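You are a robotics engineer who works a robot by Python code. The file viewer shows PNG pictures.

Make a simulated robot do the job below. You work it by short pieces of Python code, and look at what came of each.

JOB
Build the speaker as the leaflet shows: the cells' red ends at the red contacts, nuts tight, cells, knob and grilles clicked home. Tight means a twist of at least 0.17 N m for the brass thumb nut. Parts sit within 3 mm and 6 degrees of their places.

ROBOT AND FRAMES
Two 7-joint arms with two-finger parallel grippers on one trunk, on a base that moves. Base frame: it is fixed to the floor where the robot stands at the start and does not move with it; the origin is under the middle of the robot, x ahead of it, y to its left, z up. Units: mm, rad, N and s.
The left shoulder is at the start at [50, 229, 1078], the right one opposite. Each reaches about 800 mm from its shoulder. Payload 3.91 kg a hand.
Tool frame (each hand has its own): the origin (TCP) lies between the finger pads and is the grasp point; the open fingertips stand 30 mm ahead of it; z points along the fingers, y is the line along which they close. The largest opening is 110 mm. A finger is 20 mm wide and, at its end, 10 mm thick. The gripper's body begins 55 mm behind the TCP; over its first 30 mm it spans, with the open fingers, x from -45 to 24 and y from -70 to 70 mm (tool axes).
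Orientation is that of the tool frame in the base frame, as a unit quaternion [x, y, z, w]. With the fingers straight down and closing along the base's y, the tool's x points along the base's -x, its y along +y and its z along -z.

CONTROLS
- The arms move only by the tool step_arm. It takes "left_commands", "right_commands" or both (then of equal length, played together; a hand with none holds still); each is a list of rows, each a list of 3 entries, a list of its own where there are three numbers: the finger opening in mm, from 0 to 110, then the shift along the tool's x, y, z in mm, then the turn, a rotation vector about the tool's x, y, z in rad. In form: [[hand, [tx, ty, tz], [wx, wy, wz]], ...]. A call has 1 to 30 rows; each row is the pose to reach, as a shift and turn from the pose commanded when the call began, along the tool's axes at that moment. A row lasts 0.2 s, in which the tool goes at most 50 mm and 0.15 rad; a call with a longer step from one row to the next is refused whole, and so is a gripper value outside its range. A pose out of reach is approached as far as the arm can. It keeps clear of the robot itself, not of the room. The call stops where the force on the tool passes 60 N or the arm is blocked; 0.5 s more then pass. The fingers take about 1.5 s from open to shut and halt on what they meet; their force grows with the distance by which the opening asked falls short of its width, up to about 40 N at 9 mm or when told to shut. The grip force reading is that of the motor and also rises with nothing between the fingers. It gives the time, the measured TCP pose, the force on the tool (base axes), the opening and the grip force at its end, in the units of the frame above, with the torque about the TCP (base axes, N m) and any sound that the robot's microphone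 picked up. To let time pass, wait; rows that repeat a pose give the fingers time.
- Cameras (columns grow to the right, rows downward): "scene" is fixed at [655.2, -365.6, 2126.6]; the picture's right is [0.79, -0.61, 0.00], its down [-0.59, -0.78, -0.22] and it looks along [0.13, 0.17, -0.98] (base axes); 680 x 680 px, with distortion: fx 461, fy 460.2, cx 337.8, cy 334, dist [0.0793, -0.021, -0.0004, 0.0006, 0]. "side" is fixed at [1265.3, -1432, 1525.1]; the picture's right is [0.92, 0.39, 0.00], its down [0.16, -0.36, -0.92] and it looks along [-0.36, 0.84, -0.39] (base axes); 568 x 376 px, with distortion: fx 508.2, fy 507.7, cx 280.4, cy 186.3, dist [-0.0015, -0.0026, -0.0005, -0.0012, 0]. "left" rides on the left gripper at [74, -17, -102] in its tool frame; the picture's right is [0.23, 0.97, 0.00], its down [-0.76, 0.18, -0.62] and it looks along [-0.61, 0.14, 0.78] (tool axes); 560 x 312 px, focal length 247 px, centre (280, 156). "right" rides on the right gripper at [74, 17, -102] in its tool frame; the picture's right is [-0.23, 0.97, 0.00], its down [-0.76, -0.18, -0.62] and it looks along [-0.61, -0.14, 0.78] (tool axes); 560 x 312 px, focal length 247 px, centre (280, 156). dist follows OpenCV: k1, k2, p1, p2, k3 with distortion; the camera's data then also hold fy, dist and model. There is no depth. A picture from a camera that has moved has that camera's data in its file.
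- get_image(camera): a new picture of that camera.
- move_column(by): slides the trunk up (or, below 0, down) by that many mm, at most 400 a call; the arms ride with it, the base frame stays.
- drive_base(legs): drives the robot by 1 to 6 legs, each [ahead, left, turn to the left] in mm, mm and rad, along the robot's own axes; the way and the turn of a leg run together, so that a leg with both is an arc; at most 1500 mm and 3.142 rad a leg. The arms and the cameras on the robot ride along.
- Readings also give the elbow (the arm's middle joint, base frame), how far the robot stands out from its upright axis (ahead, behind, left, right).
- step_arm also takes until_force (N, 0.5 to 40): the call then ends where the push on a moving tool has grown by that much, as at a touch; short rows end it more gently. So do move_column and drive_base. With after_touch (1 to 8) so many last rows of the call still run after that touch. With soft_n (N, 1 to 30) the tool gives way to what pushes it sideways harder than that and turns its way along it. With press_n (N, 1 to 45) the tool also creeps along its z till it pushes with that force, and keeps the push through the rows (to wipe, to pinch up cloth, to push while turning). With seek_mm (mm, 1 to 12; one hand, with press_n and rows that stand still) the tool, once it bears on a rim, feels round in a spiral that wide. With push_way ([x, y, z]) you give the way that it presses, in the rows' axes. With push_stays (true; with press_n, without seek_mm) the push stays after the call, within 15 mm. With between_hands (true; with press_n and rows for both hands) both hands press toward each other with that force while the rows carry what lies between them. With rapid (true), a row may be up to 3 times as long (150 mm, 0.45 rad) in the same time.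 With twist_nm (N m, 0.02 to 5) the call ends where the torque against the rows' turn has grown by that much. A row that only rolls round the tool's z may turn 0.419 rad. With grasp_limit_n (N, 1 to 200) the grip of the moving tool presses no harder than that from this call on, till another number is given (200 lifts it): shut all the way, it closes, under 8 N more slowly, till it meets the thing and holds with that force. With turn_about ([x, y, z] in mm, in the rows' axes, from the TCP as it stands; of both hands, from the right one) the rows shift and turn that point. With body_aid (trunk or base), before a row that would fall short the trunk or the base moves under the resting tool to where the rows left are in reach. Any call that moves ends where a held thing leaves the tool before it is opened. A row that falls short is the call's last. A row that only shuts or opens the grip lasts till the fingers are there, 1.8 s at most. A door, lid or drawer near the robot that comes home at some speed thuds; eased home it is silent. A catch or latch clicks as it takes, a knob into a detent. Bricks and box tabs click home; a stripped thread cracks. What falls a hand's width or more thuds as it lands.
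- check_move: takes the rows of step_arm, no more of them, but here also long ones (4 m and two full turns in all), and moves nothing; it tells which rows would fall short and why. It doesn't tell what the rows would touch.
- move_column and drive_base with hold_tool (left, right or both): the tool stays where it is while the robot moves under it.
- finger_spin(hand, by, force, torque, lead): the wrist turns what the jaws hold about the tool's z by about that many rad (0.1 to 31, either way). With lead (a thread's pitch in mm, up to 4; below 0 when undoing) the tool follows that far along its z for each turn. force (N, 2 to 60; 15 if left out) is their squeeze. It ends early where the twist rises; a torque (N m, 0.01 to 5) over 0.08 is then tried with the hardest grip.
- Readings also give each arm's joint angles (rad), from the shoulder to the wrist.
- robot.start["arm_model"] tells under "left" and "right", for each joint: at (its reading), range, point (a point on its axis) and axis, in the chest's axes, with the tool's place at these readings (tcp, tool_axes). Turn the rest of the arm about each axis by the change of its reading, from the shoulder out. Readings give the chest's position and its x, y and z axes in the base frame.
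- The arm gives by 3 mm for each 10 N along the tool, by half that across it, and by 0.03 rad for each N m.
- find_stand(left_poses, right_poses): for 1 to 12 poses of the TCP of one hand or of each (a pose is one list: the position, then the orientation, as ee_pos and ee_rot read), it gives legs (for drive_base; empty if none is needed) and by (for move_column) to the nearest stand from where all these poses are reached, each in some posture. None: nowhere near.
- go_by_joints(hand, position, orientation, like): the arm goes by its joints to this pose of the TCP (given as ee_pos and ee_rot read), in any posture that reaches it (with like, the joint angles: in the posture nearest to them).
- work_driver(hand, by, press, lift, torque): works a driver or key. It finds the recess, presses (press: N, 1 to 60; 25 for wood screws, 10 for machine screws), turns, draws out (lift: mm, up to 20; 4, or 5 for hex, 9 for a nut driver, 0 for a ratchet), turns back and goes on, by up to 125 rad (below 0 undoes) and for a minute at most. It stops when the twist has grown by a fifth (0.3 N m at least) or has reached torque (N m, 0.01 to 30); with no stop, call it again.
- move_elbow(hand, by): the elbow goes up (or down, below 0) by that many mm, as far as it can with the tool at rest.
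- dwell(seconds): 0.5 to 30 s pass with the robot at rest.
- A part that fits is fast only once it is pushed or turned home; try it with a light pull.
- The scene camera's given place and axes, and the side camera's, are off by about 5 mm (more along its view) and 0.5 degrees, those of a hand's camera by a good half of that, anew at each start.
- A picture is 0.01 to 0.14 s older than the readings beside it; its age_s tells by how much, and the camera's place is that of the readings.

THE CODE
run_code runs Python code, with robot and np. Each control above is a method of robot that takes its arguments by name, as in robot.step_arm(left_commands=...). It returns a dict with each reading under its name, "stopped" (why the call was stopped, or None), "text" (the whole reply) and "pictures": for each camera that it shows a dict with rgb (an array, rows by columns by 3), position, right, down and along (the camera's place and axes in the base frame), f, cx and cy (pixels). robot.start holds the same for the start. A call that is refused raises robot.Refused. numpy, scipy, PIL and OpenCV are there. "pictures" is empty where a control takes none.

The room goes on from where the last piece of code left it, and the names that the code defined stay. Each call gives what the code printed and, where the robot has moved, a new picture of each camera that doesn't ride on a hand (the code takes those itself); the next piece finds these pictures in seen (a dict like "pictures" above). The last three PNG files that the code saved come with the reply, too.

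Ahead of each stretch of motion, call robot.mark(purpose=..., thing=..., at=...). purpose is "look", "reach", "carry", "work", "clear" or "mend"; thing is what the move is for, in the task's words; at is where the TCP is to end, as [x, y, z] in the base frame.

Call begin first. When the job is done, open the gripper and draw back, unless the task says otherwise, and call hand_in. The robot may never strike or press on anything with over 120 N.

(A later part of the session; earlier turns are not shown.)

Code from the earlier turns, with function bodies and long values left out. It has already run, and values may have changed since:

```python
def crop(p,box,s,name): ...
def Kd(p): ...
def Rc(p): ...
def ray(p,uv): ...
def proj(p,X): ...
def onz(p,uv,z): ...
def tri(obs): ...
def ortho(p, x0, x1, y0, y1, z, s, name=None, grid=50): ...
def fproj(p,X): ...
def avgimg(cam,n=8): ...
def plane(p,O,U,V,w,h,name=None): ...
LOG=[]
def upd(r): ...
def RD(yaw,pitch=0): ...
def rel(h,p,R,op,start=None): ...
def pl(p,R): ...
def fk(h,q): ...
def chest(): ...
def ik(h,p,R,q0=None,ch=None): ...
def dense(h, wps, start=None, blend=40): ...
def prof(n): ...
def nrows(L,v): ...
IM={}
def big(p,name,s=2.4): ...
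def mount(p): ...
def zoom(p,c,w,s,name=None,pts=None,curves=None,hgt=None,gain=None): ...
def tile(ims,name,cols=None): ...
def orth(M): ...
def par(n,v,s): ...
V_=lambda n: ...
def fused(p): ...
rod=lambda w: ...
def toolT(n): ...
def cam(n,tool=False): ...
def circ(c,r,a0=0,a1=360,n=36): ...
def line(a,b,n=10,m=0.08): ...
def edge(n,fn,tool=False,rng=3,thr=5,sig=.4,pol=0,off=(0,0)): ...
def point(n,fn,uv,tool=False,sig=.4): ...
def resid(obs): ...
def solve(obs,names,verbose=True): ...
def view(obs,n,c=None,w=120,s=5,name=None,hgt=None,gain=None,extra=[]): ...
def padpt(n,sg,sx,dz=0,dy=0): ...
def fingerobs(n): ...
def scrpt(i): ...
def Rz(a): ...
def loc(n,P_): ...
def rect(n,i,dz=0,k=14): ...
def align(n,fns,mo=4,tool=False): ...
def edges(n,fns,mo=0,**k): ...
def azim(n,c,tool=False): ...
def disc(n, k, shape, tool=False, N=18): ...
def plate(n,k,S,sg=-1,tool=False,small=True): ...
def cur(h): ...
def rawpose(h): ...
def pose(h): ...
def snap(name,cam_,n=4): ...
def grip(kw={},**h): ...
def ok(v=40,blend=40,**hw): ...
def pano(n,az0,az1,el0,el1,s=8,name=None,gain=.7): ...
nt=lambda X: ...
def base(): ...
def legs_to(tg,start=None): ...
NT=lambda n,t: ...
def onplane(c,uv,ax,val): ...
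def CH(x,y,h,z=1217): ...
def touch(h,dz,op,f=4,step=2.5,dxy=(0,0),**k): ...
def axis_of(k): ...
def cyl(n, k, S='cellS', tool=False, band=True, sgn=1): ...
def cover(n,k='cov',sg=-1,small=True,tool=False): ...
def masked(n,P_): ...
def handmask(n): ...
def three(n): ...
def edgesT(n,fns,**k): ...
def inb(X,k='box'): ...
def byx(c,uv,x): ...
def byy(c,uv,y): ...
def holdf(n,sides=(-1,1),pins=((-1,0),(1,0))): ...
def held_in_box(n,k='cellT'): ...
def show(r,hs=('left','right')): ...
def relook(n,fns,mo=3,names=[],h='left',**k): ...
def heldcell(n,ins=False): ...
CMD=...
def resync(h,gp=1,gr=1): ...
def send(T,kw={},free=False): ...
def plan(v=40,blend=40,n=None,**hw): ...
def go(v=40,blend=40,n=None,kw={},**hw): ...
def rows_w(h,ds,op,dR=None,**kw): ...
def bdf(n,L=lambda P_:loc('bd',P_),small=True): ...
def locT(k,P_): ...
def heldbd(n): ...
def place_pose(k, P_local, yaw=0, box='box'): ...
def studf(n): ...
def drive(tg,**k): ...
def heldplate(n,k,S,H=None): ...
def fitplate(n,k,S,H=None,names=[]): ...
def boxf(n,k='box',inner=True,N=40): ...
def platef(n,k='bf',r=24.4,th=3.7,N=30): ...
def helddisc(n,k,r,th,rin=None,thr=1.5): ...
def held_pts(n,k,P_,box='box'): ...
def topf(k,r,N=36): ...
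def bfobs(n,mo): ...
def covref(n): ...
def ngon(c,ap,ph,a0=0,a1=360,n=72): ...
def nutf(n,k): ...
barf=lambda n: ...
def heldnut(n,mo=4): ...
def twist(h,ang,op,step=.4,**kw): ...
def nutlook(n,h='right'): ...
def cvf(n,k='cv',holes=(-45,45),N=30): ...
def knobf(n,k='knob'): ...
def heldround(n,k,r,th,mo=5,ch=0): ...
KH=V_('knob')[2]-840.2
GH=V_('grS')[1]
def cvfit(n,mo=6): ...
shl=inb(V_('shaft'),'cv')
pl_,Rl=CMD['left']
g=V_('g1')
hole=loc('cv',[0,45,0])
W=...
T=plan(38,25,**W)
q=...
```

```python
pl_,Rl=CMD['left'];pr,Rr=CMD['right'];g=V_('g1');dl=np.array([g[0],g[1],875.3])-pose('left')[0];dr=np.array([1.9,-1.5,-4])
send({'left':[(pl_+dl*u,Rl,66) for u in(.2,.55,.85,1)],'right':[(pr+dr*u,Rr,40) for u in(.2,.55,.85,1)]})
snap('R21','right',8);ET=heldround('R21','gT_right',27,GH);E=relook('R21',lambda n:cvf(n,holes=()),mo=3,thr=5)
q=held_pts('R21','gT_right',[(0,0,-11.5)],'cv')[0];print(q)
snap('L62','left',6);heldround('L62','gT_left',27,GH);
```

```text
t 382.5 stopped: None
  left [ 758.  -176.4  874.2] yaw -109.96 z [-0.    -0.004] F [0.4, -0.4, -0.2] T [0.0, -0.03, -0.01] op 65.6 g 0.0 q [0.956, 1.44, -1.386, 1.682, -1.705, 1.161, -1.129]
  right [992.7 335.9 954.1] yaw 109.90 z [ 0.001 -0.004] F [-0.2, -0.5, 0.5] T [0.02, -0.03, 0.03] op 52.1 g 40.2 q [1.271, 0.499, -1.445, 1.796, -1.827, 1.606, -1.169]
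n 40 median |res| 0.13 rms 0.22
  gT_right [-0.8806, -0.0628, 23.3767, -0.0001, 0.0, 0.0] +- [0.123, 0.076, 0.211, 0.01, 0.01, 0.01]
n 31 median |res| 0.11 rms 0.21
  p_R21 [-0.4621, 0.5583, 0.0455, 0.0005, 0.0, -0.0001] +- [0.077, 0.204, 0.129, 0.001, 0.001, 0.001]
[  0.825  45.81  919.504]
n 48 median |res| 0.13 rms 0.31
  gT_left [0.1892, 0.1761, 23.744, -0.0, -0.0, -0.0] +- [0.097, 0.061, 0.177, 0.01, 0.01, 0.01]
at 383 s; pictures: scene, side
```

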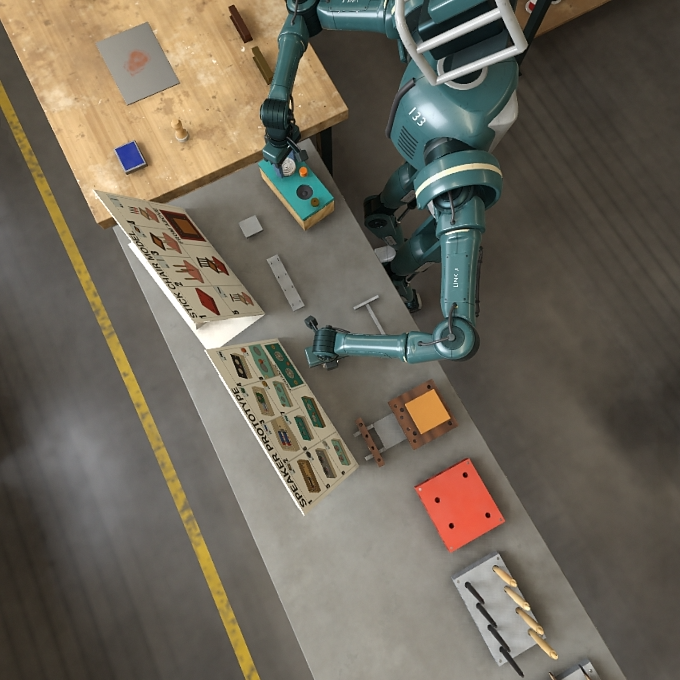

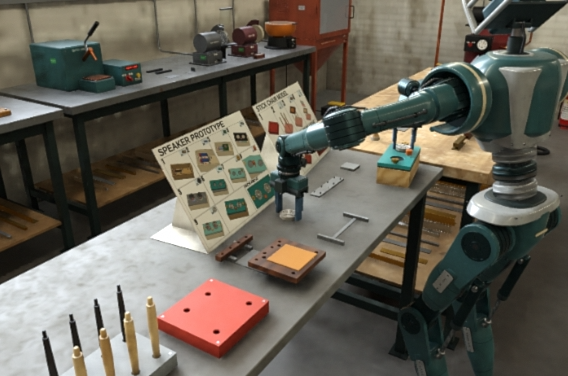

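```python
r=rows_w('right',[(-.6,-.7,-z) for z in(.3,1,2,3.5,5,6.5,8,9.5,11)],40,until_force=5)
def glook(n,h):
    snap(n,h,8);ET=heldround(n,'gT_'+h,27,GH);E=relook(n,lambda n:cvf(n,holes=()),mo=3,thr=5)
    q=held_pts(n,'gT_'+h,[(0,0,0)],'cv')[0];print('grille top',q,'above cover',q[2]-V_('cv')[2],'tips',toolT(n)[0][2]-30-V_('cv')[2])
    view(E+ET,n,(280,115),240,3,'a.png',hgt=160);return q
glook('R22','right');
```

```text
t 384.7 stopped: stopped in row 8 (right hand): the force on the tool changed by as much as was asked; the commanded pose now lies on the row's line, as far along as the tool got
  right [992.  335.  948.6] yaw 109.96 z [0.002 0.   ] F [-0.3, 1.3, -0.2] T [0.03, -0.04, -0.02] op 52.1 g 40.3 q [1.264, 0.492, -1.454, 1.789, -1.84, 1.6, -1.169]
  * heard snap
n 38 median |res| 0.12 rms 0.19
  gT_right [-0.9033, 0.0109, 23.4402, -0.0001, -0.0001, 0.0] +- [0.127, 0.077, 0.212, 0.01, 0.01, 0.01]
n 27 median |res| 0.10 rms 0.17
  p_R22 [-0.2476, 0.134, -0.1924, 0.0002, 0.0, -0.0002] +- [0.073, 0.226, 0.118, 0.001, 0.001, 0.001]
grille top [ -0.136  45.31  925.137] above cover 8.10915203378488 tips 1.5494579860448994
at 385 s; pictures: scene, side, a.png
```

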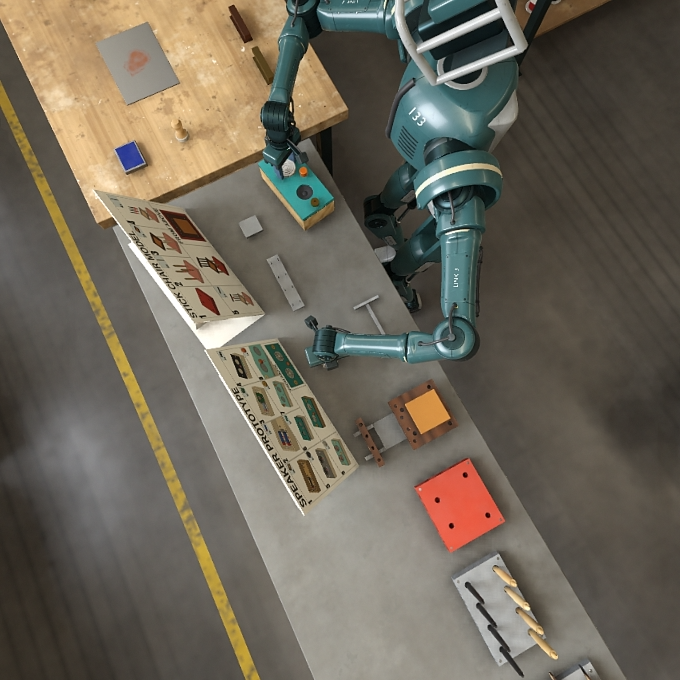

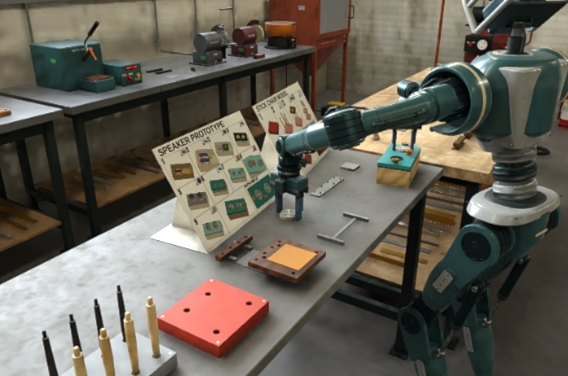

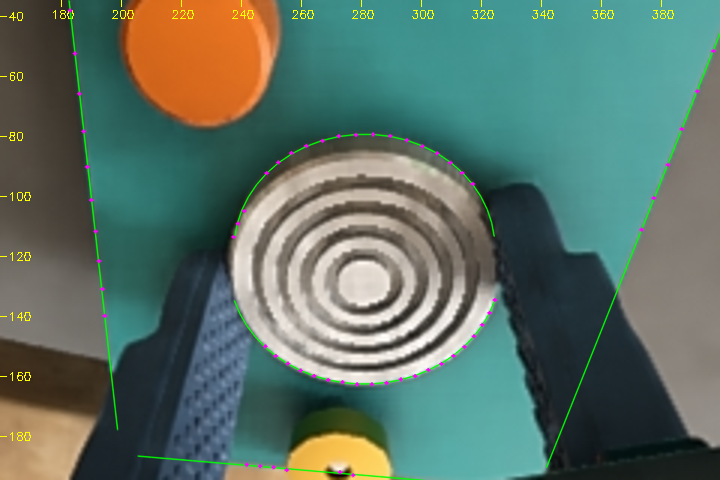

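```python
robot.mark(purpose='work',thing='first grille',at=[991,336,949])
r=rows_w('right',[(0,0,1),(0,0,2),(0,0,2),(0,0,2)],40)
glook('R23','right');
```

```text
t 385.5 stopped: None
  right [991.5 335.1 948.8] yaw 109.97 z [0.003 0.002] F [0.5, 3.3, -5.4] T [0.09, 0.01, 0.04] op 52.1 g 39.9 q [1.265, 0.49, -1.456, 1.787, -1.84, 1.6, -1.169]
  * right_mean force [1.39, 2.23, -4.78]
n 39 median |res| 0.09 rms 0.21
  gT_right [-0.8722, -0.0308, 23.403, -0.0001, -0.0001, 0.0] +- [0.124, 0.076, 0.21, 0.01, 0.01, 0.01]
n 28 median |res| 0.10 rms 0.31
  p_R23 [0.1034, 0.0485, -0.365, 0.0002, -0.0001, -0.0003] +- [0.073, 0.225, 0.118, 0.001, 0.001, 0.001]
grille top [ -0.159  45.237 925.21 ] above cover 8.182451560248865 tips 1.584947789993862
at 386 s; pictures: scene, side, a.png
```

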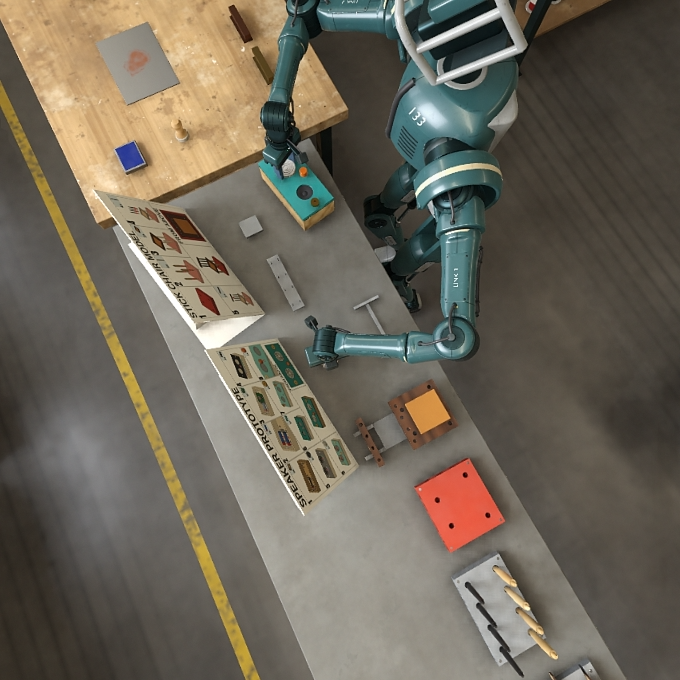

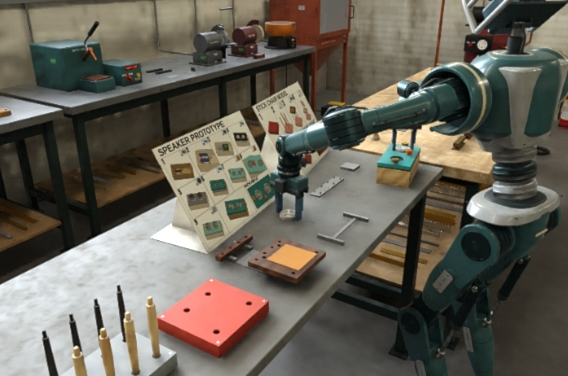

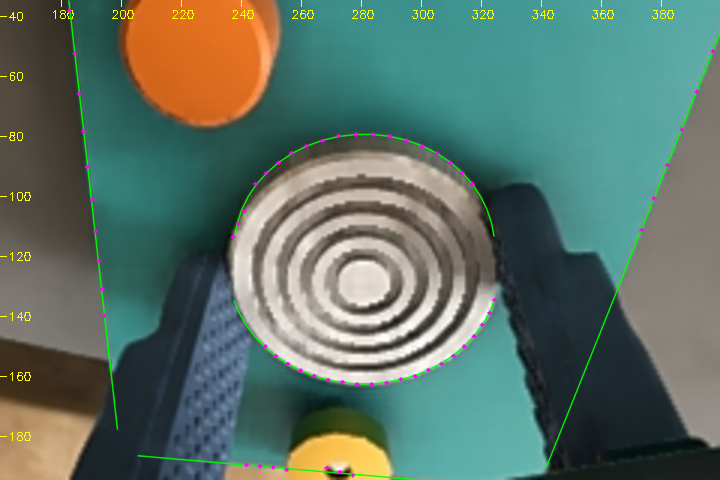

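```python
robot.mark(purpose='clear',thing='first grille',at=[1050,540,1020])
grip(right=64,left=40)
pl_,Rl=CMD['left'];pr,Rr=CMD['right'];hole=loc('cv',[0,-45,0])
W=dict(left=[(pl_+[0,0,70],Rl,40),([930,150,995],RD(250),40),([hole[0],hole[1],992],RD(250),40),([hole[0],hole[1],957.5],RD(250),40)],right=[(pr+[0,0,45],Rr,64),([1060,540,1020],RD(130),64)])
T=plan(38,25,**W);print(min([round(np.linalg.norm(a[0]-b[0])) for a,b in zip(T['left'],T['right'])]))
if ok(v=38,blend=25,**W):
    robot.mark(purpose='carry',thing='second grille',at=[hole[0],hole[1],949])
    go(v=38,blend=25,**W)
    snap('L63','left',8);ET=heldround('L63','gT_left',27,GH);E=cvfit('L63')
    q=held_pts('L63','gT_left',[(0,0,-11.5)],'cv')[0];print(q)
    view(E+ET,'L63',(280,100),400,3,'a.png',hgt=200)
```

```text
t 386.9 stopped: None
  right [991.2 334.9 949.1] yaw 109.96 z [0.002 0.   ] F [-0.2, -0.6, 0.6] T [0.04, -0.03, 0.01] op 64.1 g 0.0 q [1.264, 0.49, -1.454, 1.785, -1.84, 1.599, -1.171]
  left [ 757.9 -176.7  875.5] yaw -109.91 z [-0.001 -0.004] F [0.7, 1.0, -0.7] T [0.0, -0.02, -0.03] op 52.5 g 40.0 q [0.958, 1.442, -1.386, 1.684, -1.705, 1.162, -1.127]
  * left_mean force [-0.32, 0.33, 0.2]
  * right_mean force [0.47, -0.02, -0.39]
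295
19 rows; every row is in reach
t 391.2 stopped: None
  left [990.1 245.6 956.9] yaw -109.95 z [-0.002 -0.005] F [-0.5, -0.4, 1.0] T [-0.01, 0.01, -0.01] op 52.5 g 40.3 q [1.206, 0.279, -1.407, 1.808, -1.899, 1.71, 0.086]
  right [1061.1  539.8 1021.6] yaw 129.87 z [0. 0.] F [0.3, -0.3, 0.3] T [-0.01, -0.01, 0.03] op 64.1 g 0.0 q [1.365, 0.983, -1.323, 1.747, -1.67, 1.665, -2.049]
n 39 median |res| 0.13 rms 0.26
  gT_left [0.5244, -0.0969, 24.0194, 0.0001, 0.0, 0.0] +- [0.102, 0.073, 0.19, 0.01, 0.01, 0.01]
n 38 median |res| 0.02 rms 0.17
  cv [990.6763, 290.1874, 917.0566, -0.1363, 109.9986, 55.0078] +- [0.403, 0.439, 0.245, 0.118, 0.01, 0.01]
[ -0.51  -44.669 921.656]
at 391 s; pictures: scene, side, a.png
```

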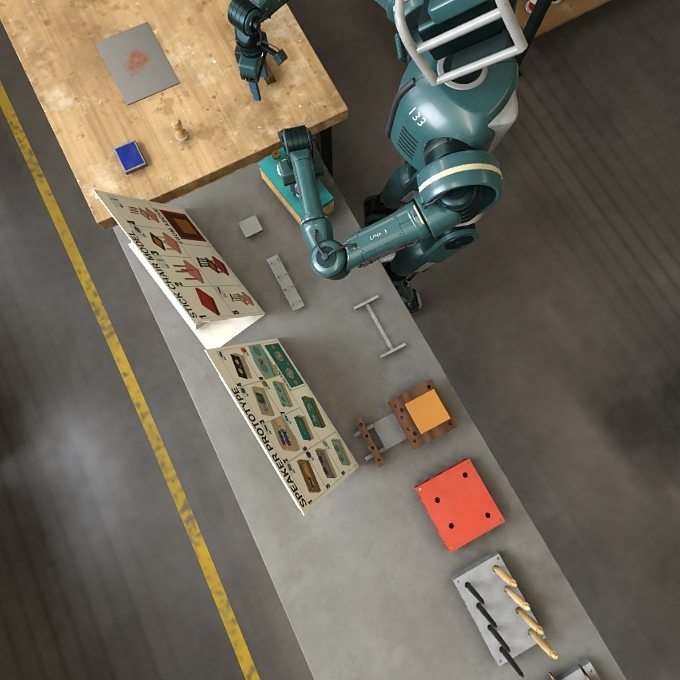

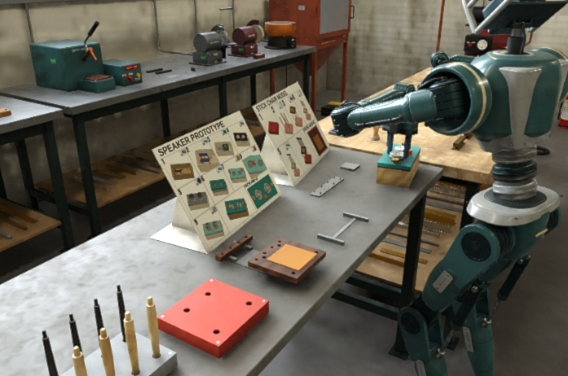

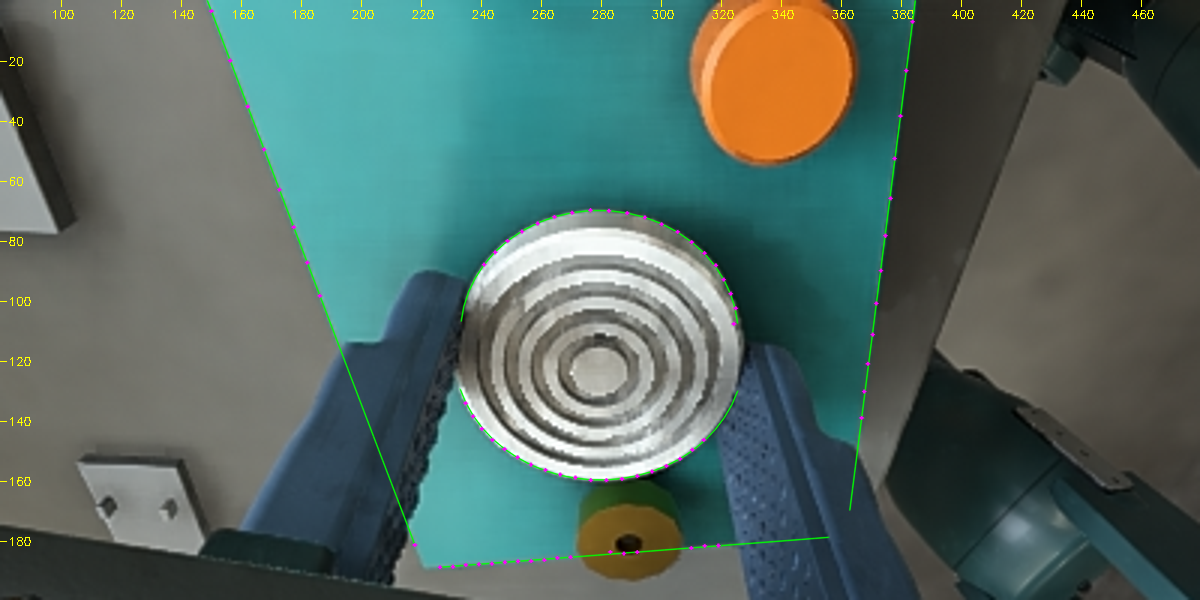

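```python
robot.mark(purpose='work',thing='second grille',at=[990.6,245.2,949])
r=rows_w('left',[(.4,-.25,-z) for z in(.7,2,3.5,5,6.5,8,9.5,11,12.5,14)],40,until_force=7)
q=glook('L64','left')
if 'heard' in r:
    r=rows_w('left',[(0,0,1),(0,0,1.9),(0,0,1.9),(0,0,1.9)],40);glook('L65','left')
```

```text
t 393.3 stopped: stopped in row 8 (left hand): the force on the tool changed by as much as was asked; the commanded pose now lies on the row's line, as far along as the tool got
  left [991.6 245.1 948.6] yaw -109.81 z [-0.    -0.007] F [-2.0, -2.4, 0.6] T [-0.05, -0.01, 0.01] op 52.5 g 39.5 q [1.194, 0.279, -1.419, 1.801, -1.913, 1.698, 0.084]
  * heard snap
n 38 median |res| 0.12 rms 0.28
  gT_left [0.4081, -0.1314, 24.2282, 0.0001, 0.0, 0.0] +- [0.107, 0.076, 0.195, 0.01, 0.01, 0.01]
n 29 median |res| 0.13 rms 0.25
  p_L64 [-0.845, -0.04, 0.4483, 0.0, 0.0002, 0.0002] +- [0.073, 0.201, 0.114, 0.001, 0.001, 0.001]
grille top [ -0.089 -45.199 924.798] above cover 7.741766911691002 tips 1.9722471396346464
t 394.5 stopped: None
  left [991.7 246.4 952.2] yaw -109.99 z [-0.001 -0.003] F [0.3, -0.4, 0.3] T [0.02, -0.01, 0.0] op 52.5 g 40.1 q [1.199, 0.274, -1.415, 1.801, -1.909, 1.7, 0.086]
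  * left_mean force [-0.37, -0.6, -2.38]
  * heard pop
n 39 median |res| 0.12 rms 0.24
  gT_left [0.4773, -0.0751, 24.1719, 0.0002, 0.0001, 0.0] +- [0.102, 0.073, 0.189, 0.01, 0.01, 0.01]
n 30 median |res| 0.18 rms 0.28
  p_L65 [-0.8759, -0.0696, 0.1938, 0.0001, 0.0002, -0.0005] +- [0.078, 0.202, 0.125, 0.001, 0.001, 0.001]
grille top [ -0.022 -43.326 928.149] above cover 11.092789795496401 tips 5.266222167987053
at 395 s; pictures: scene, side, a.png
```

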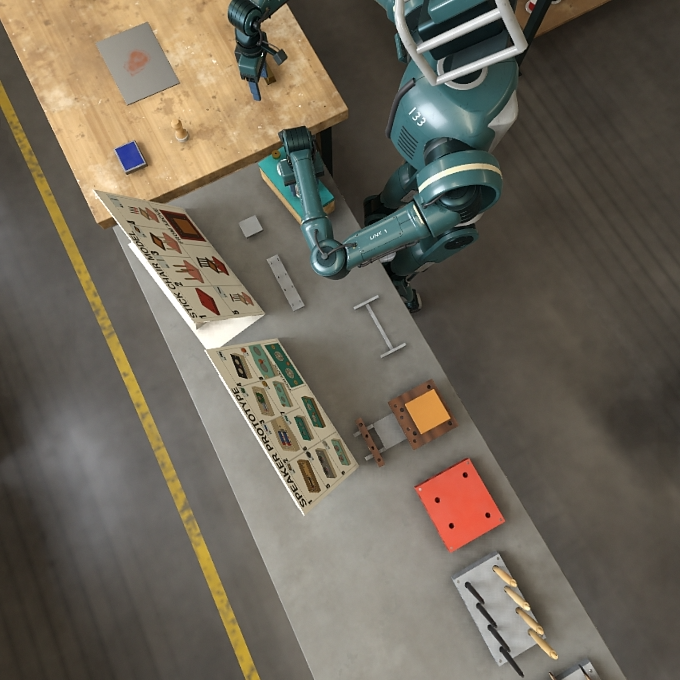

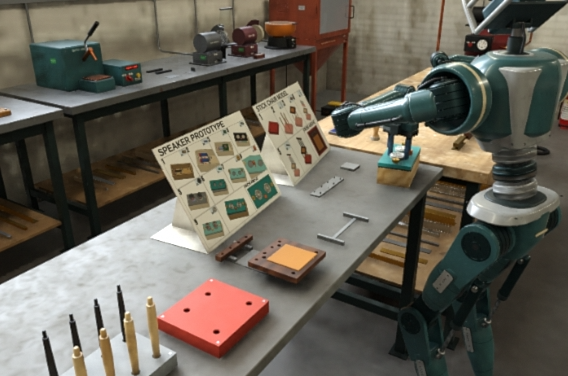

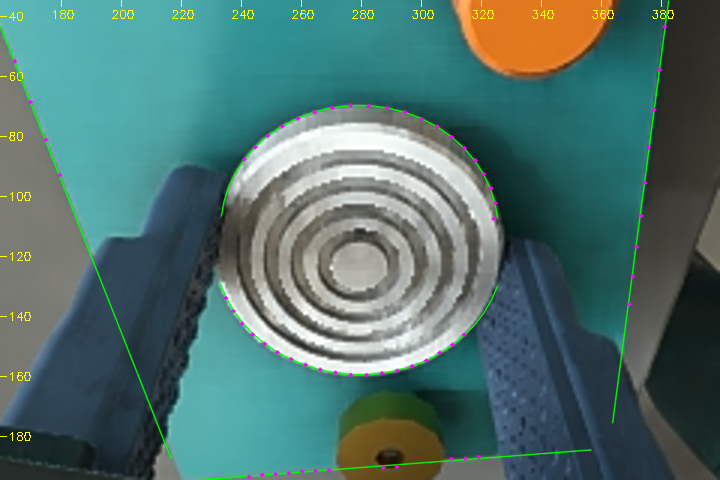

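```python
robot.mark(purpose='mend',thing='second grille',at=[990.6,245.2,949])
rows_w('left',[(0,-.5,3),(0,-1.2,7),(0,-1.2,7),(0,-1.2,4.5),(0,-1.2,3)],40)
q=glook('L66','left')
```

```text
t 395.8 stopped: None
  left [992.7 245.9 953.9] yaw -109.95 z [-0.002 -0.004] F [0.1, -0.5, 0.2] T [0.02, -0.03, -0.06] op 52.5 g 39.7 q [1.203, 0.279, -1.412, 1.812, -1.904, 1.707, 0.091]
n 39 median |res| 0.12 rms 0.25
  gT_left [0.4781, -0.0962, 24.1278, 0.0002, 0.0, 0.0] +- [0.102, 0.073, 0.189, 0.01, 0.01, 0.01]
n 35 median |res| 0.17 rms 0.24
  p_L66 [-1.2482, -0.8895, 0.2856, -0.0005, 0.0003, -0.0005] +- [0.079, 0.189, 0.125, 0.001, 0.001, 0.001]
grille top [  0.147 -45.079 930.944] above cover 13.887624021985289 tips 8.01750949148618
at 396 s; pictures: scene, side, a.png
```

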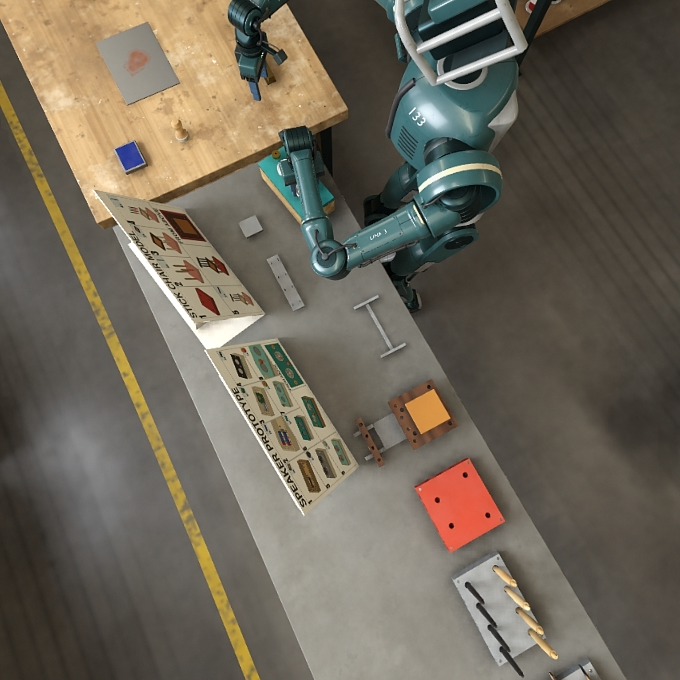

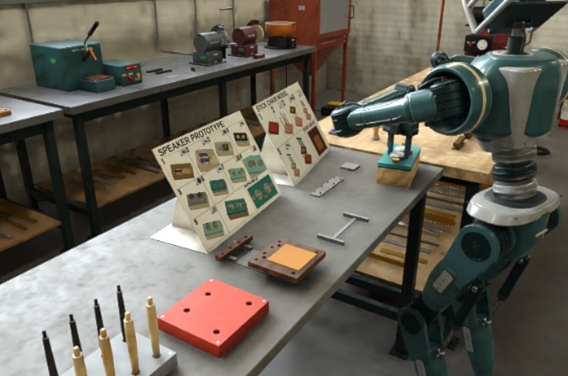

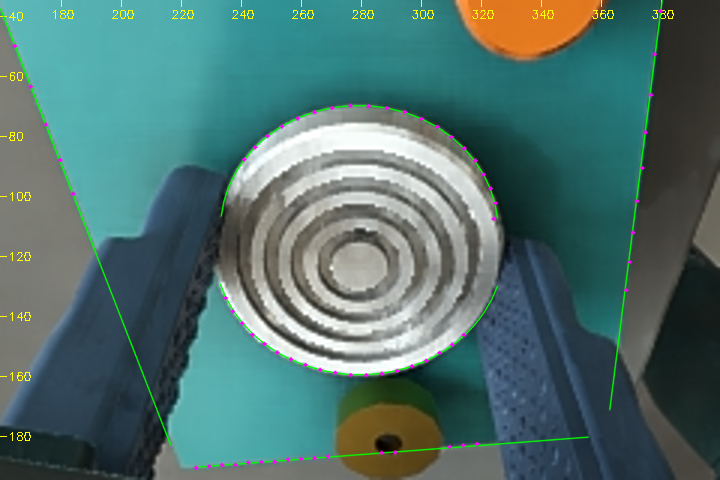

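```python
robot.mark(purpose='work',thing='second grille',at=[990.6,245.2,949])
r=rows_w('left',[(-.1,0,-z) for z in(1.5,3,4.5,6,7.5,9,10.5,12,13.5,15)],40,until_force=14)
q=glook('L67','left')
```

```text
t 398.3 stopped: stopped in row 10 (left hand): the force on the tool changed by as much as was asked; the commanded pose now lies on the row's line, as far along as the tool got
  left [992.5 245.4 948.9] yaw -109.96 z [-0.001 -0.005] F [-0.1, 0.0, 0.5] T [-0.02, -0.05, 0.0] op 52.5 g 40.2 q [1.196, 0.279, -1.421, 1.805, -1.913, 1.695, 0.086]
  * heard snap
n 38 median |res| 0.12 rms 0.28
  gT_left [0.4335, -0.1146, 24.1522, 0.0001, 0.0, 0.0] +- [0.107, 0.076, 0.194, 0.01, 0.01, 0.01]
n 29 median |res| 0.17 rms 0.31
  p_L67 [-1.5914, -0.1847, -0.2128, -0.0002, 0.0003, -0.0003] +- [0.075, 0.207, 0.119, 0.001, 0.001, 0.001]
grille top [  0.14  -44.997 924.885] above cover 7.828102580835207 tips 1.9822403186481097
at 398 s; pictures: scene, side, a.png
```

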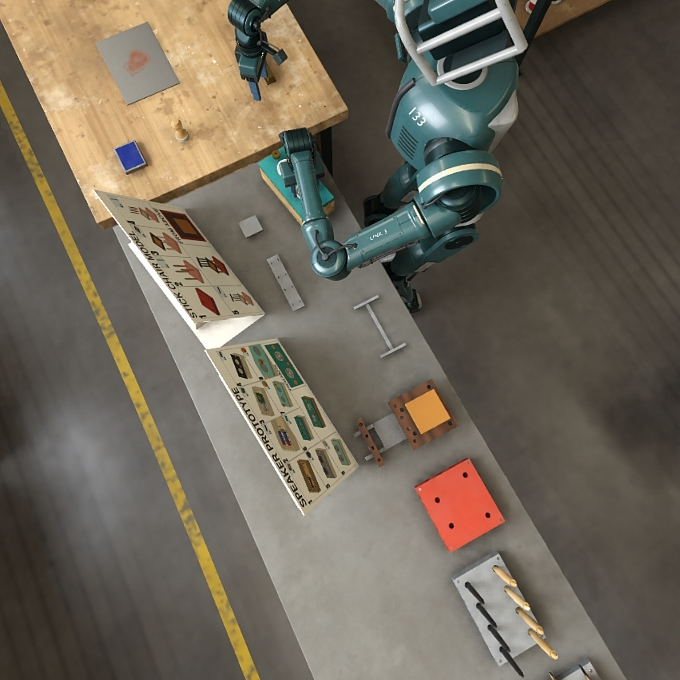

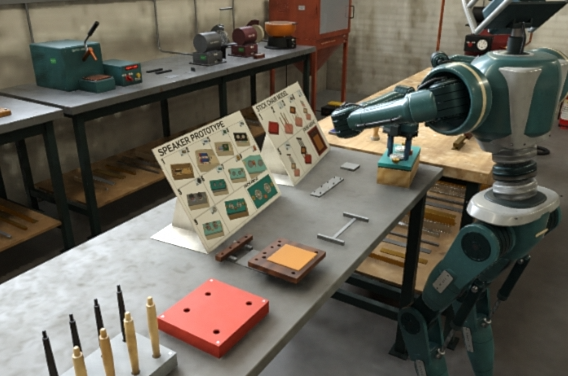

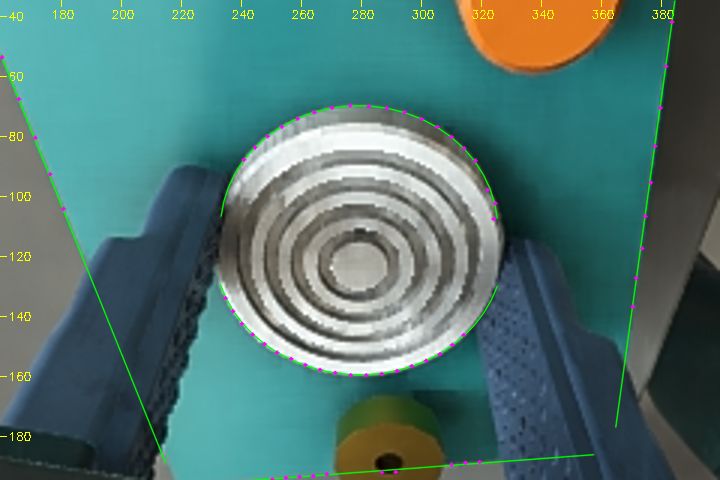

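```python
r=rows_w('left',[(0,0,.4),(0,0,.8),(0,0,.8),(0,0,.8)],40);q=glook('L68','left')
```

```text
t 399.1 stopped: None
  left [990.7 244.9 949. ] yaw -109.97 z [-0.001 -0.005] F [-0.4, -0.5, -0.2] T [0.0, 0.0, 0.05] op 52.5 g 40.0 q [1.194, 0.279, -1.421, 1.805, -1.913, 1.695, 0.086]
  * left_mean force [-0.1, 0.1, 0.26]
n 38 median |res| 0.13 rms 0.28
  gT_left [0.4189, -0.1211, 24.1689, 0.0001, 0.0, 0.0] +- [0.108, 0.076, 0.195, 0.01, 0.01, 0.01]
n 29 median |res| 0.17 rms 0.30
  p_L68 [-1.7908, -0.0898, -0.0416, -0.0, 0.0004, -0.0003] +- [0.075, 0.207, 0.118, 0.001, 0.001, 0.001]
grille top [  0.118 -45.032 924.848] above cover 7.791270950673606 tips 1.9621793346208278
at 399 s; pictures: scene, side, a.png
```

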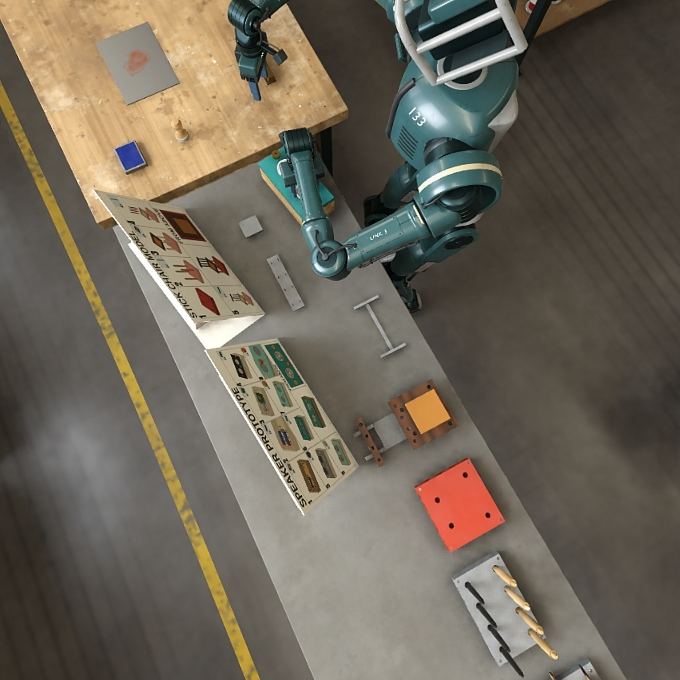

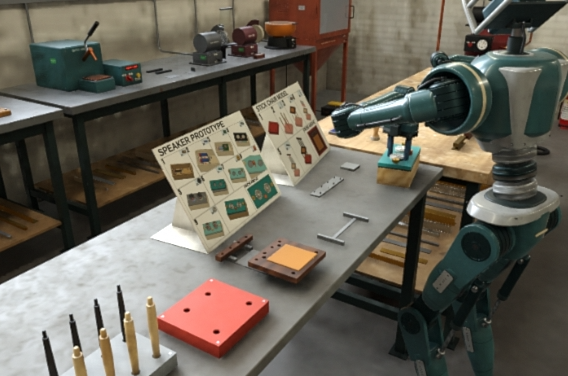

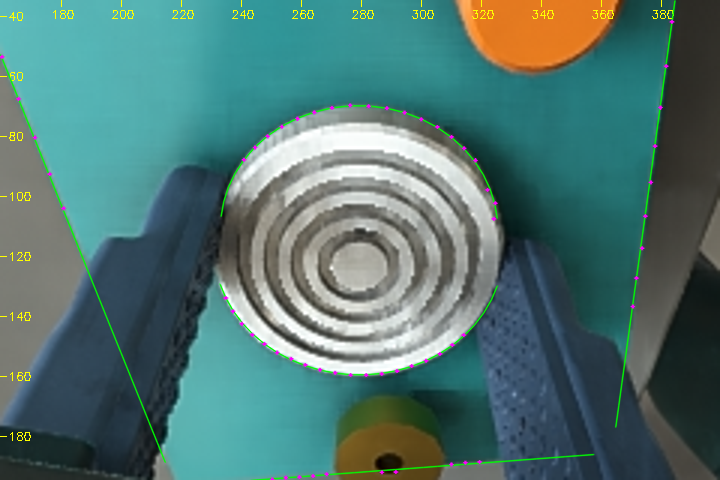

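```python
r=rows_w('left',[(0,0,z) for z in(.2,.4,.6,.8,1.0,1.2)],40,until_force=2);q=glook('L69','left')
```

```text
t 400.3 stopped: stopped in row 3 (left hand): the force on the tool changed by as much as was asked; the commanded pose now lies on the row's line, as far along as the tool got
  left [990.7 244.8 949. ] yaw -109.96 z [-0.001 -0.005] F [0.1, -0.6, 0.2] T [-0.01, -0.06, 0.02] op 52.5 g 39.7 q [1.194, 0.279, -1.421, 1.805, -1.913, 1.695, 0.086]
n 38 median |res| 0.11 rms 0.28
  gT_left [0.4567, -0.1073, 24.1298, 0.0001, -0.0, 0.0] +- [0.106, 0.075, 0.192, 0.01, 0.01, 0.01]
n 29 median |res| 0.19 rms 0.29
  p_L69 [-1.7869, -0.0865, -0.0361, -0.0, 0.0004, -0.0003] +- [0.075, 0.207, 0.118, 0.001, 0.001, 0.001]
grille top [  0.148 -44.997 924.892] above cover 7.835178782419803 tips 1.9671338777525307
at 400 s; pictures: scene, side, a.png
```

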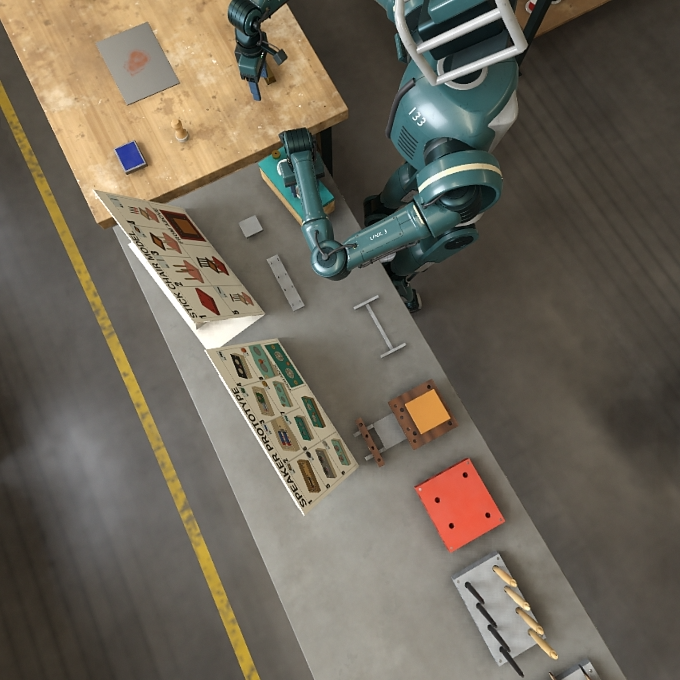

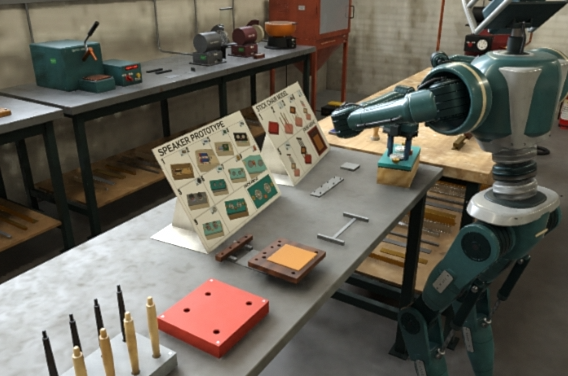

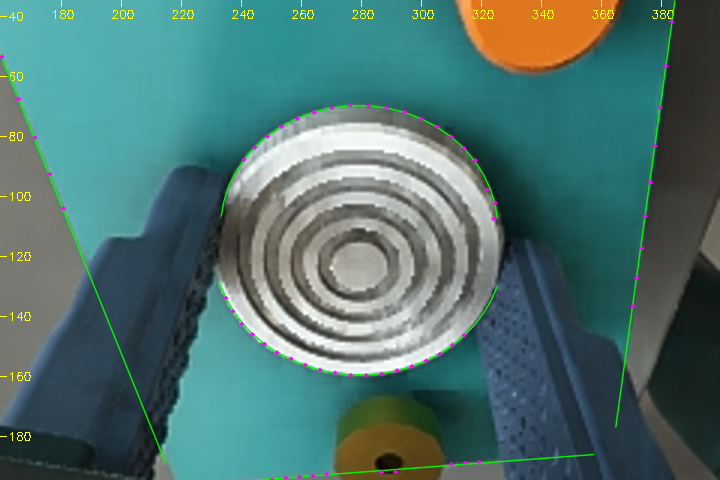

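```python
robot.mark(purpose='clear',thing='second grille',at=[1045,250,1075])
grip(left=66)
p,R=CMD['left'];W=dict(left=[(p+[0,0,50],R,66),([1045,250,1075],RD(190),100)])
if ok(v=40,blend=25,**W): go(v=40,blend=25,**W)
snap('L70','left',8);snap('S3','scene',8);snap('D3','side',8)
E=cvfit('L70')
par('gA',loc('cv',[0,45,8]),[2,2,3]);par('gB',loc('cv',[0,-45,8]),[2,2,3]);par('kn',loc('cv',[30,1,21]),[2,2,3]);par('nA',loc('cv',[0,94.5,13]),[1,1,3]);par('nB',loc('cv',[0,-93.5,13]),[1,1,3])
for it in range(3):
    E2=sum([edges('L70',[lambda k=k,r_=r_:circ(V_(k),r_,n=31)],2,rng=1.5,thr=8) for k,r_ in(('nA',12.3),('nB',12.3))],[])+edges('L70',disc('L70','gA','grS'),2,rng=1.5)+edges('L70',disc('L70','gB','grS'),2,rng=1.5)+edges('L70',disc('L70','kn','knS'),2,rng=1.5)
    solve(E2,['nA','nB','gA','gB','kn'],0)
for k in('nA','nB','gA','gB','kn'):print(k,inb(V_(k),'cv')-[0,0,V_('cv')[2]])
zoom(IM['L70'],fproj(cam('L70'),V_('cv')[:3])[0],280,4,'a.png',hgt=180)
d=np.abs(IM['S3']['rgb'].astype(int)-IM['S1']['rgb'].astype(int)).max(2).clip(0,85)*3
tile([zoom(IM['D3'],(400,165),68,10,gain=.8),np.dstack([d]*3).astype(np.uint8)],'b.png')
print([(l['time_s'],l['heard']) for l in LOG if 'heard' in l])
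```

```text
t 400.8 stopped: None
  left [991.7 244.2 948.2] yaw -109.94 z [ 0.    -0.006] F [0.5, 0.0, 0.1] T [0.0, -0.02, -0.02] op 66.2 g 0.0 q [1.194, 0.283, -1.421, 1.806, -1.911, 1.695, 0.084]
  * left_mean force [0.03, 0.04, -0.2]
13 rows; every row is in reach
t 403.9 stopped: None
  left [1047.2  250.4 1075.7] yaw -169.89 z [-0.005  0.   ] F [0.2, 0.0, 0.5] T [0.04, -0.01, 0.0] op 100.3 g 0.1 q [1.581, 0.178, -1.417, 1.894, -1.515, 1.717, -0.717]
n 110 median |res| 0.08 rms 0.35
  cv [991.7565, 290.6568, 917.0306, 0.2319, 109.9981, 55.0087] +- [0.42, 0.433, 0.247, 0.084, 0.01, 0.01]
nA [ 0.076 94.389 14.461]
nB [  0.885 -92.977  14.207]
gA [-4.153 46.713  6.335]
gB [ -0.738 -44.669   7.059]
kn [29.253  1.542 17.074]
[(72.0, 'snap'), (86.8, 'snap'), (374.8, 'snap'), (384.7, 'snap'), (393.3, 'snap'), (394.5, 'pop'), (398.3, 'snap')]
at 404 s; pictures: scene, side, a.png, b.png
```

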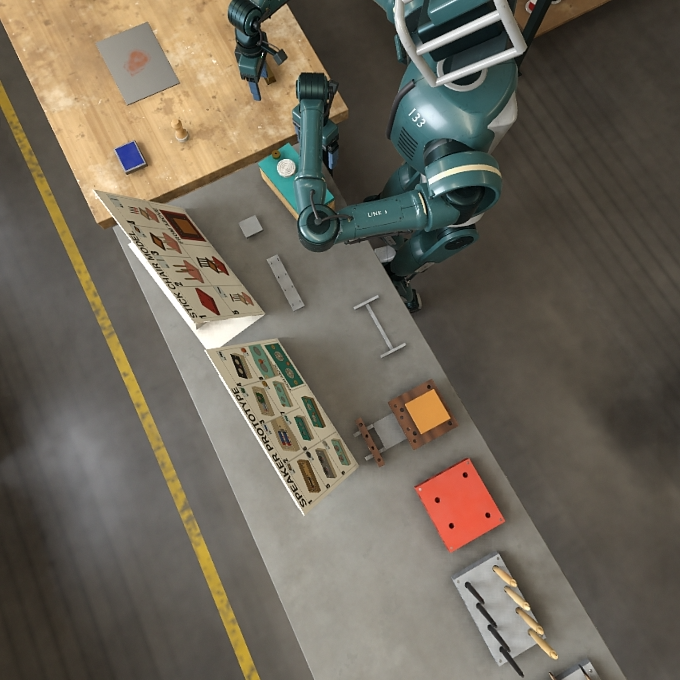

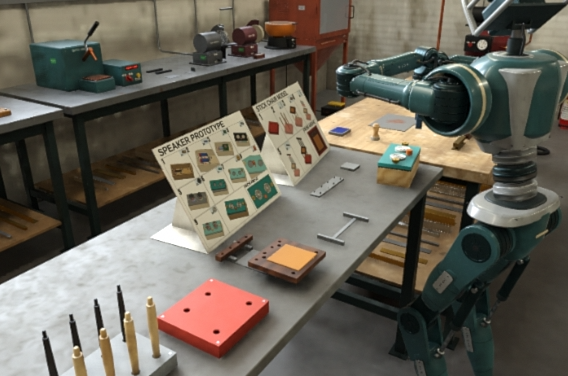

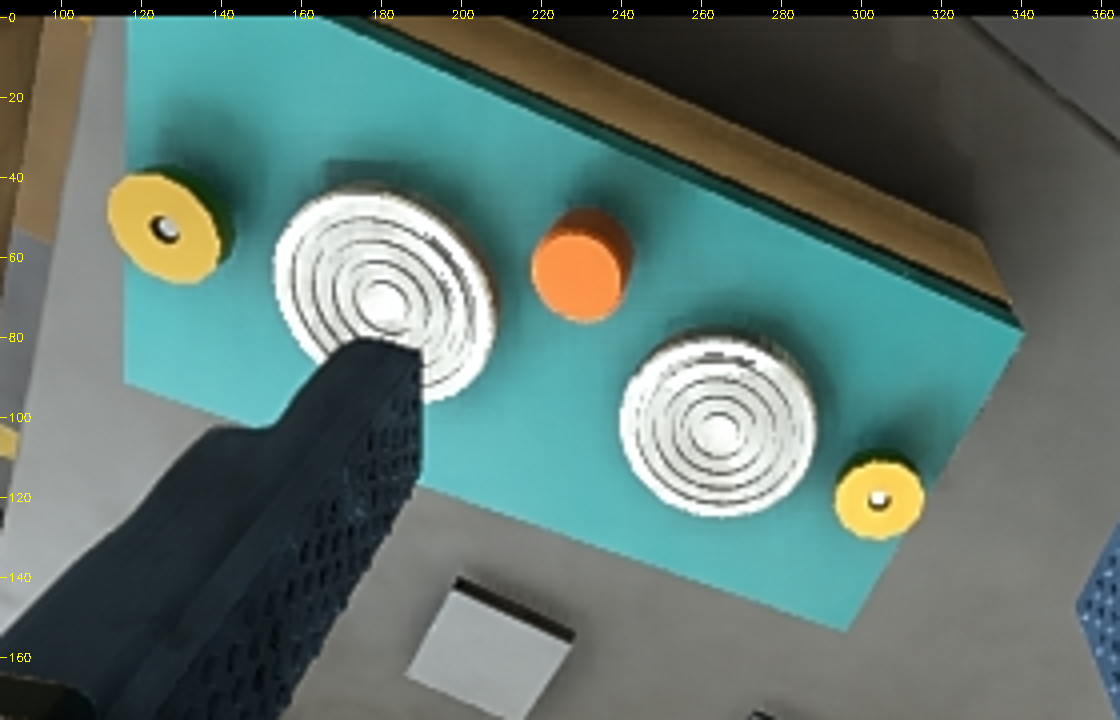

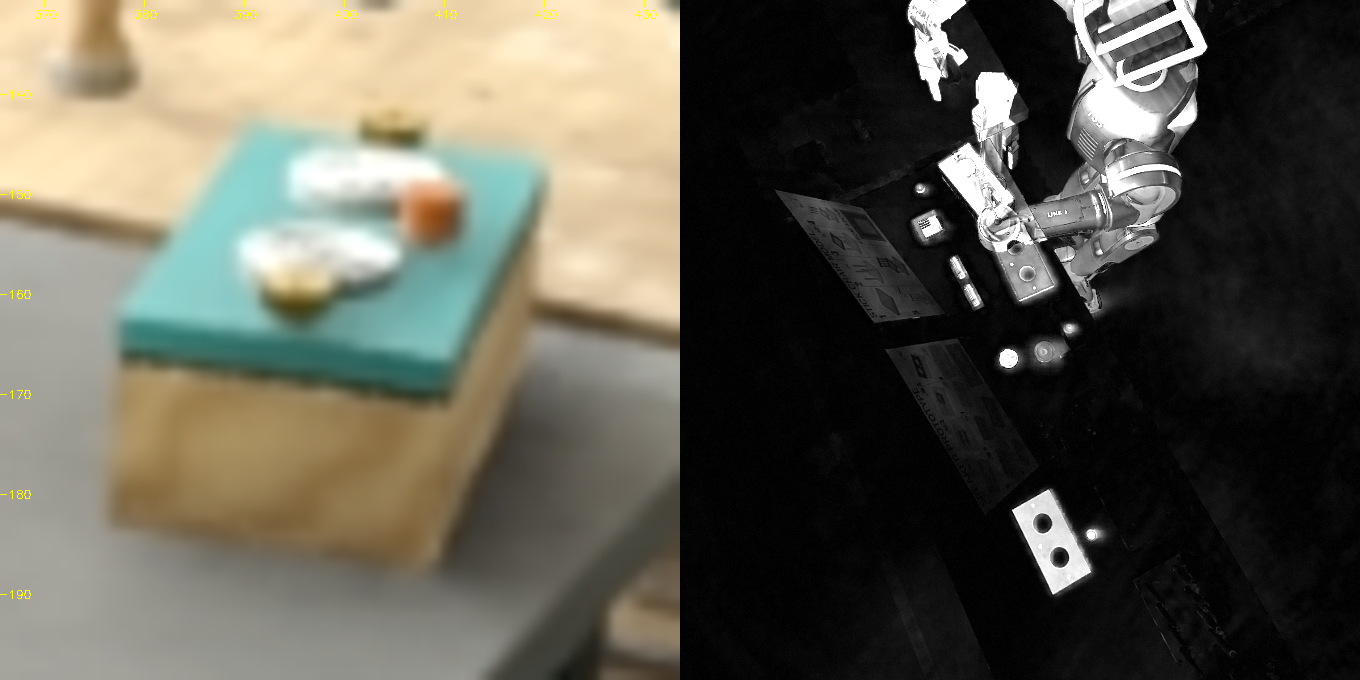

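```python
c=cam('L70');z=V_('cv')[2]
for nm,uv,h in[('gA',(180,71.3),8),('gB',(264.2,103),8),('knob',(229.5,64.5),21),('nA',(126,52.8),13),('nB',(304.3,120.3),13)]:print(nm,inb(onz(c,uv,z+h),'cv')[:2])
view([],'L70',(220,80),230,5,'a.png',hgt=120,extra=[loc('cv',circ([0,y,h],r)) for y in(-45,45) for h,r in((8,27),(8,5.5))]+[loc('cv',circ([30,0,21],10))])
```

```text
gA [-0.398 46.074]
gB [  0.509 -44.514]
knob [31.009  1.15 ]
nA [-0.197 94.731]
nB [  0.912 -92.993]
at 404 s; pictures: a.png
```

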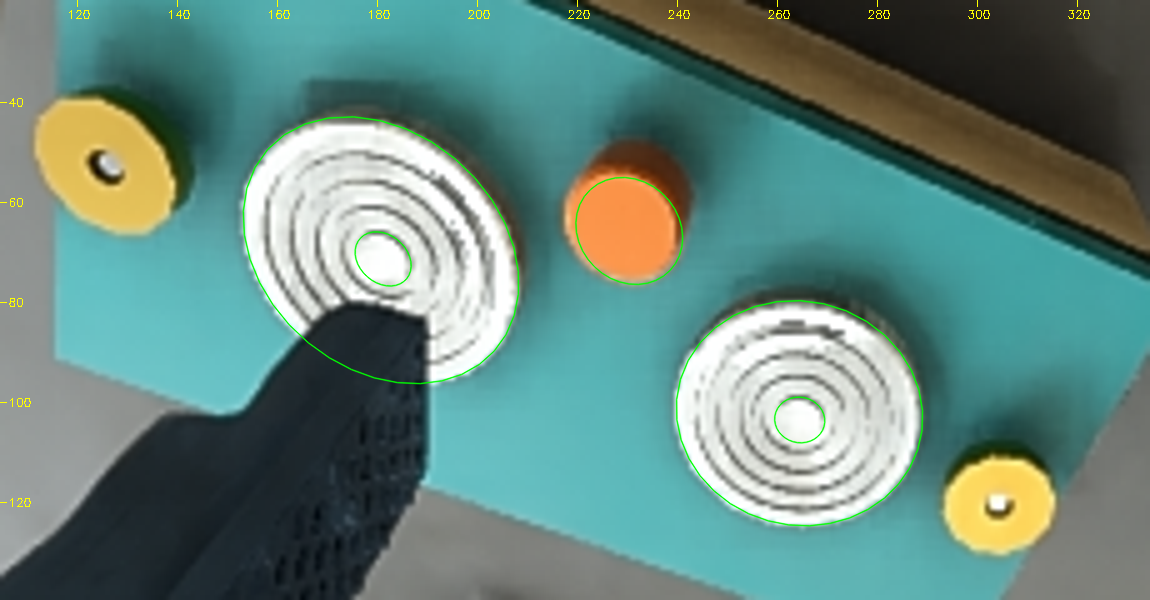

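Request:
hand_in()

```text
Handed in.
```

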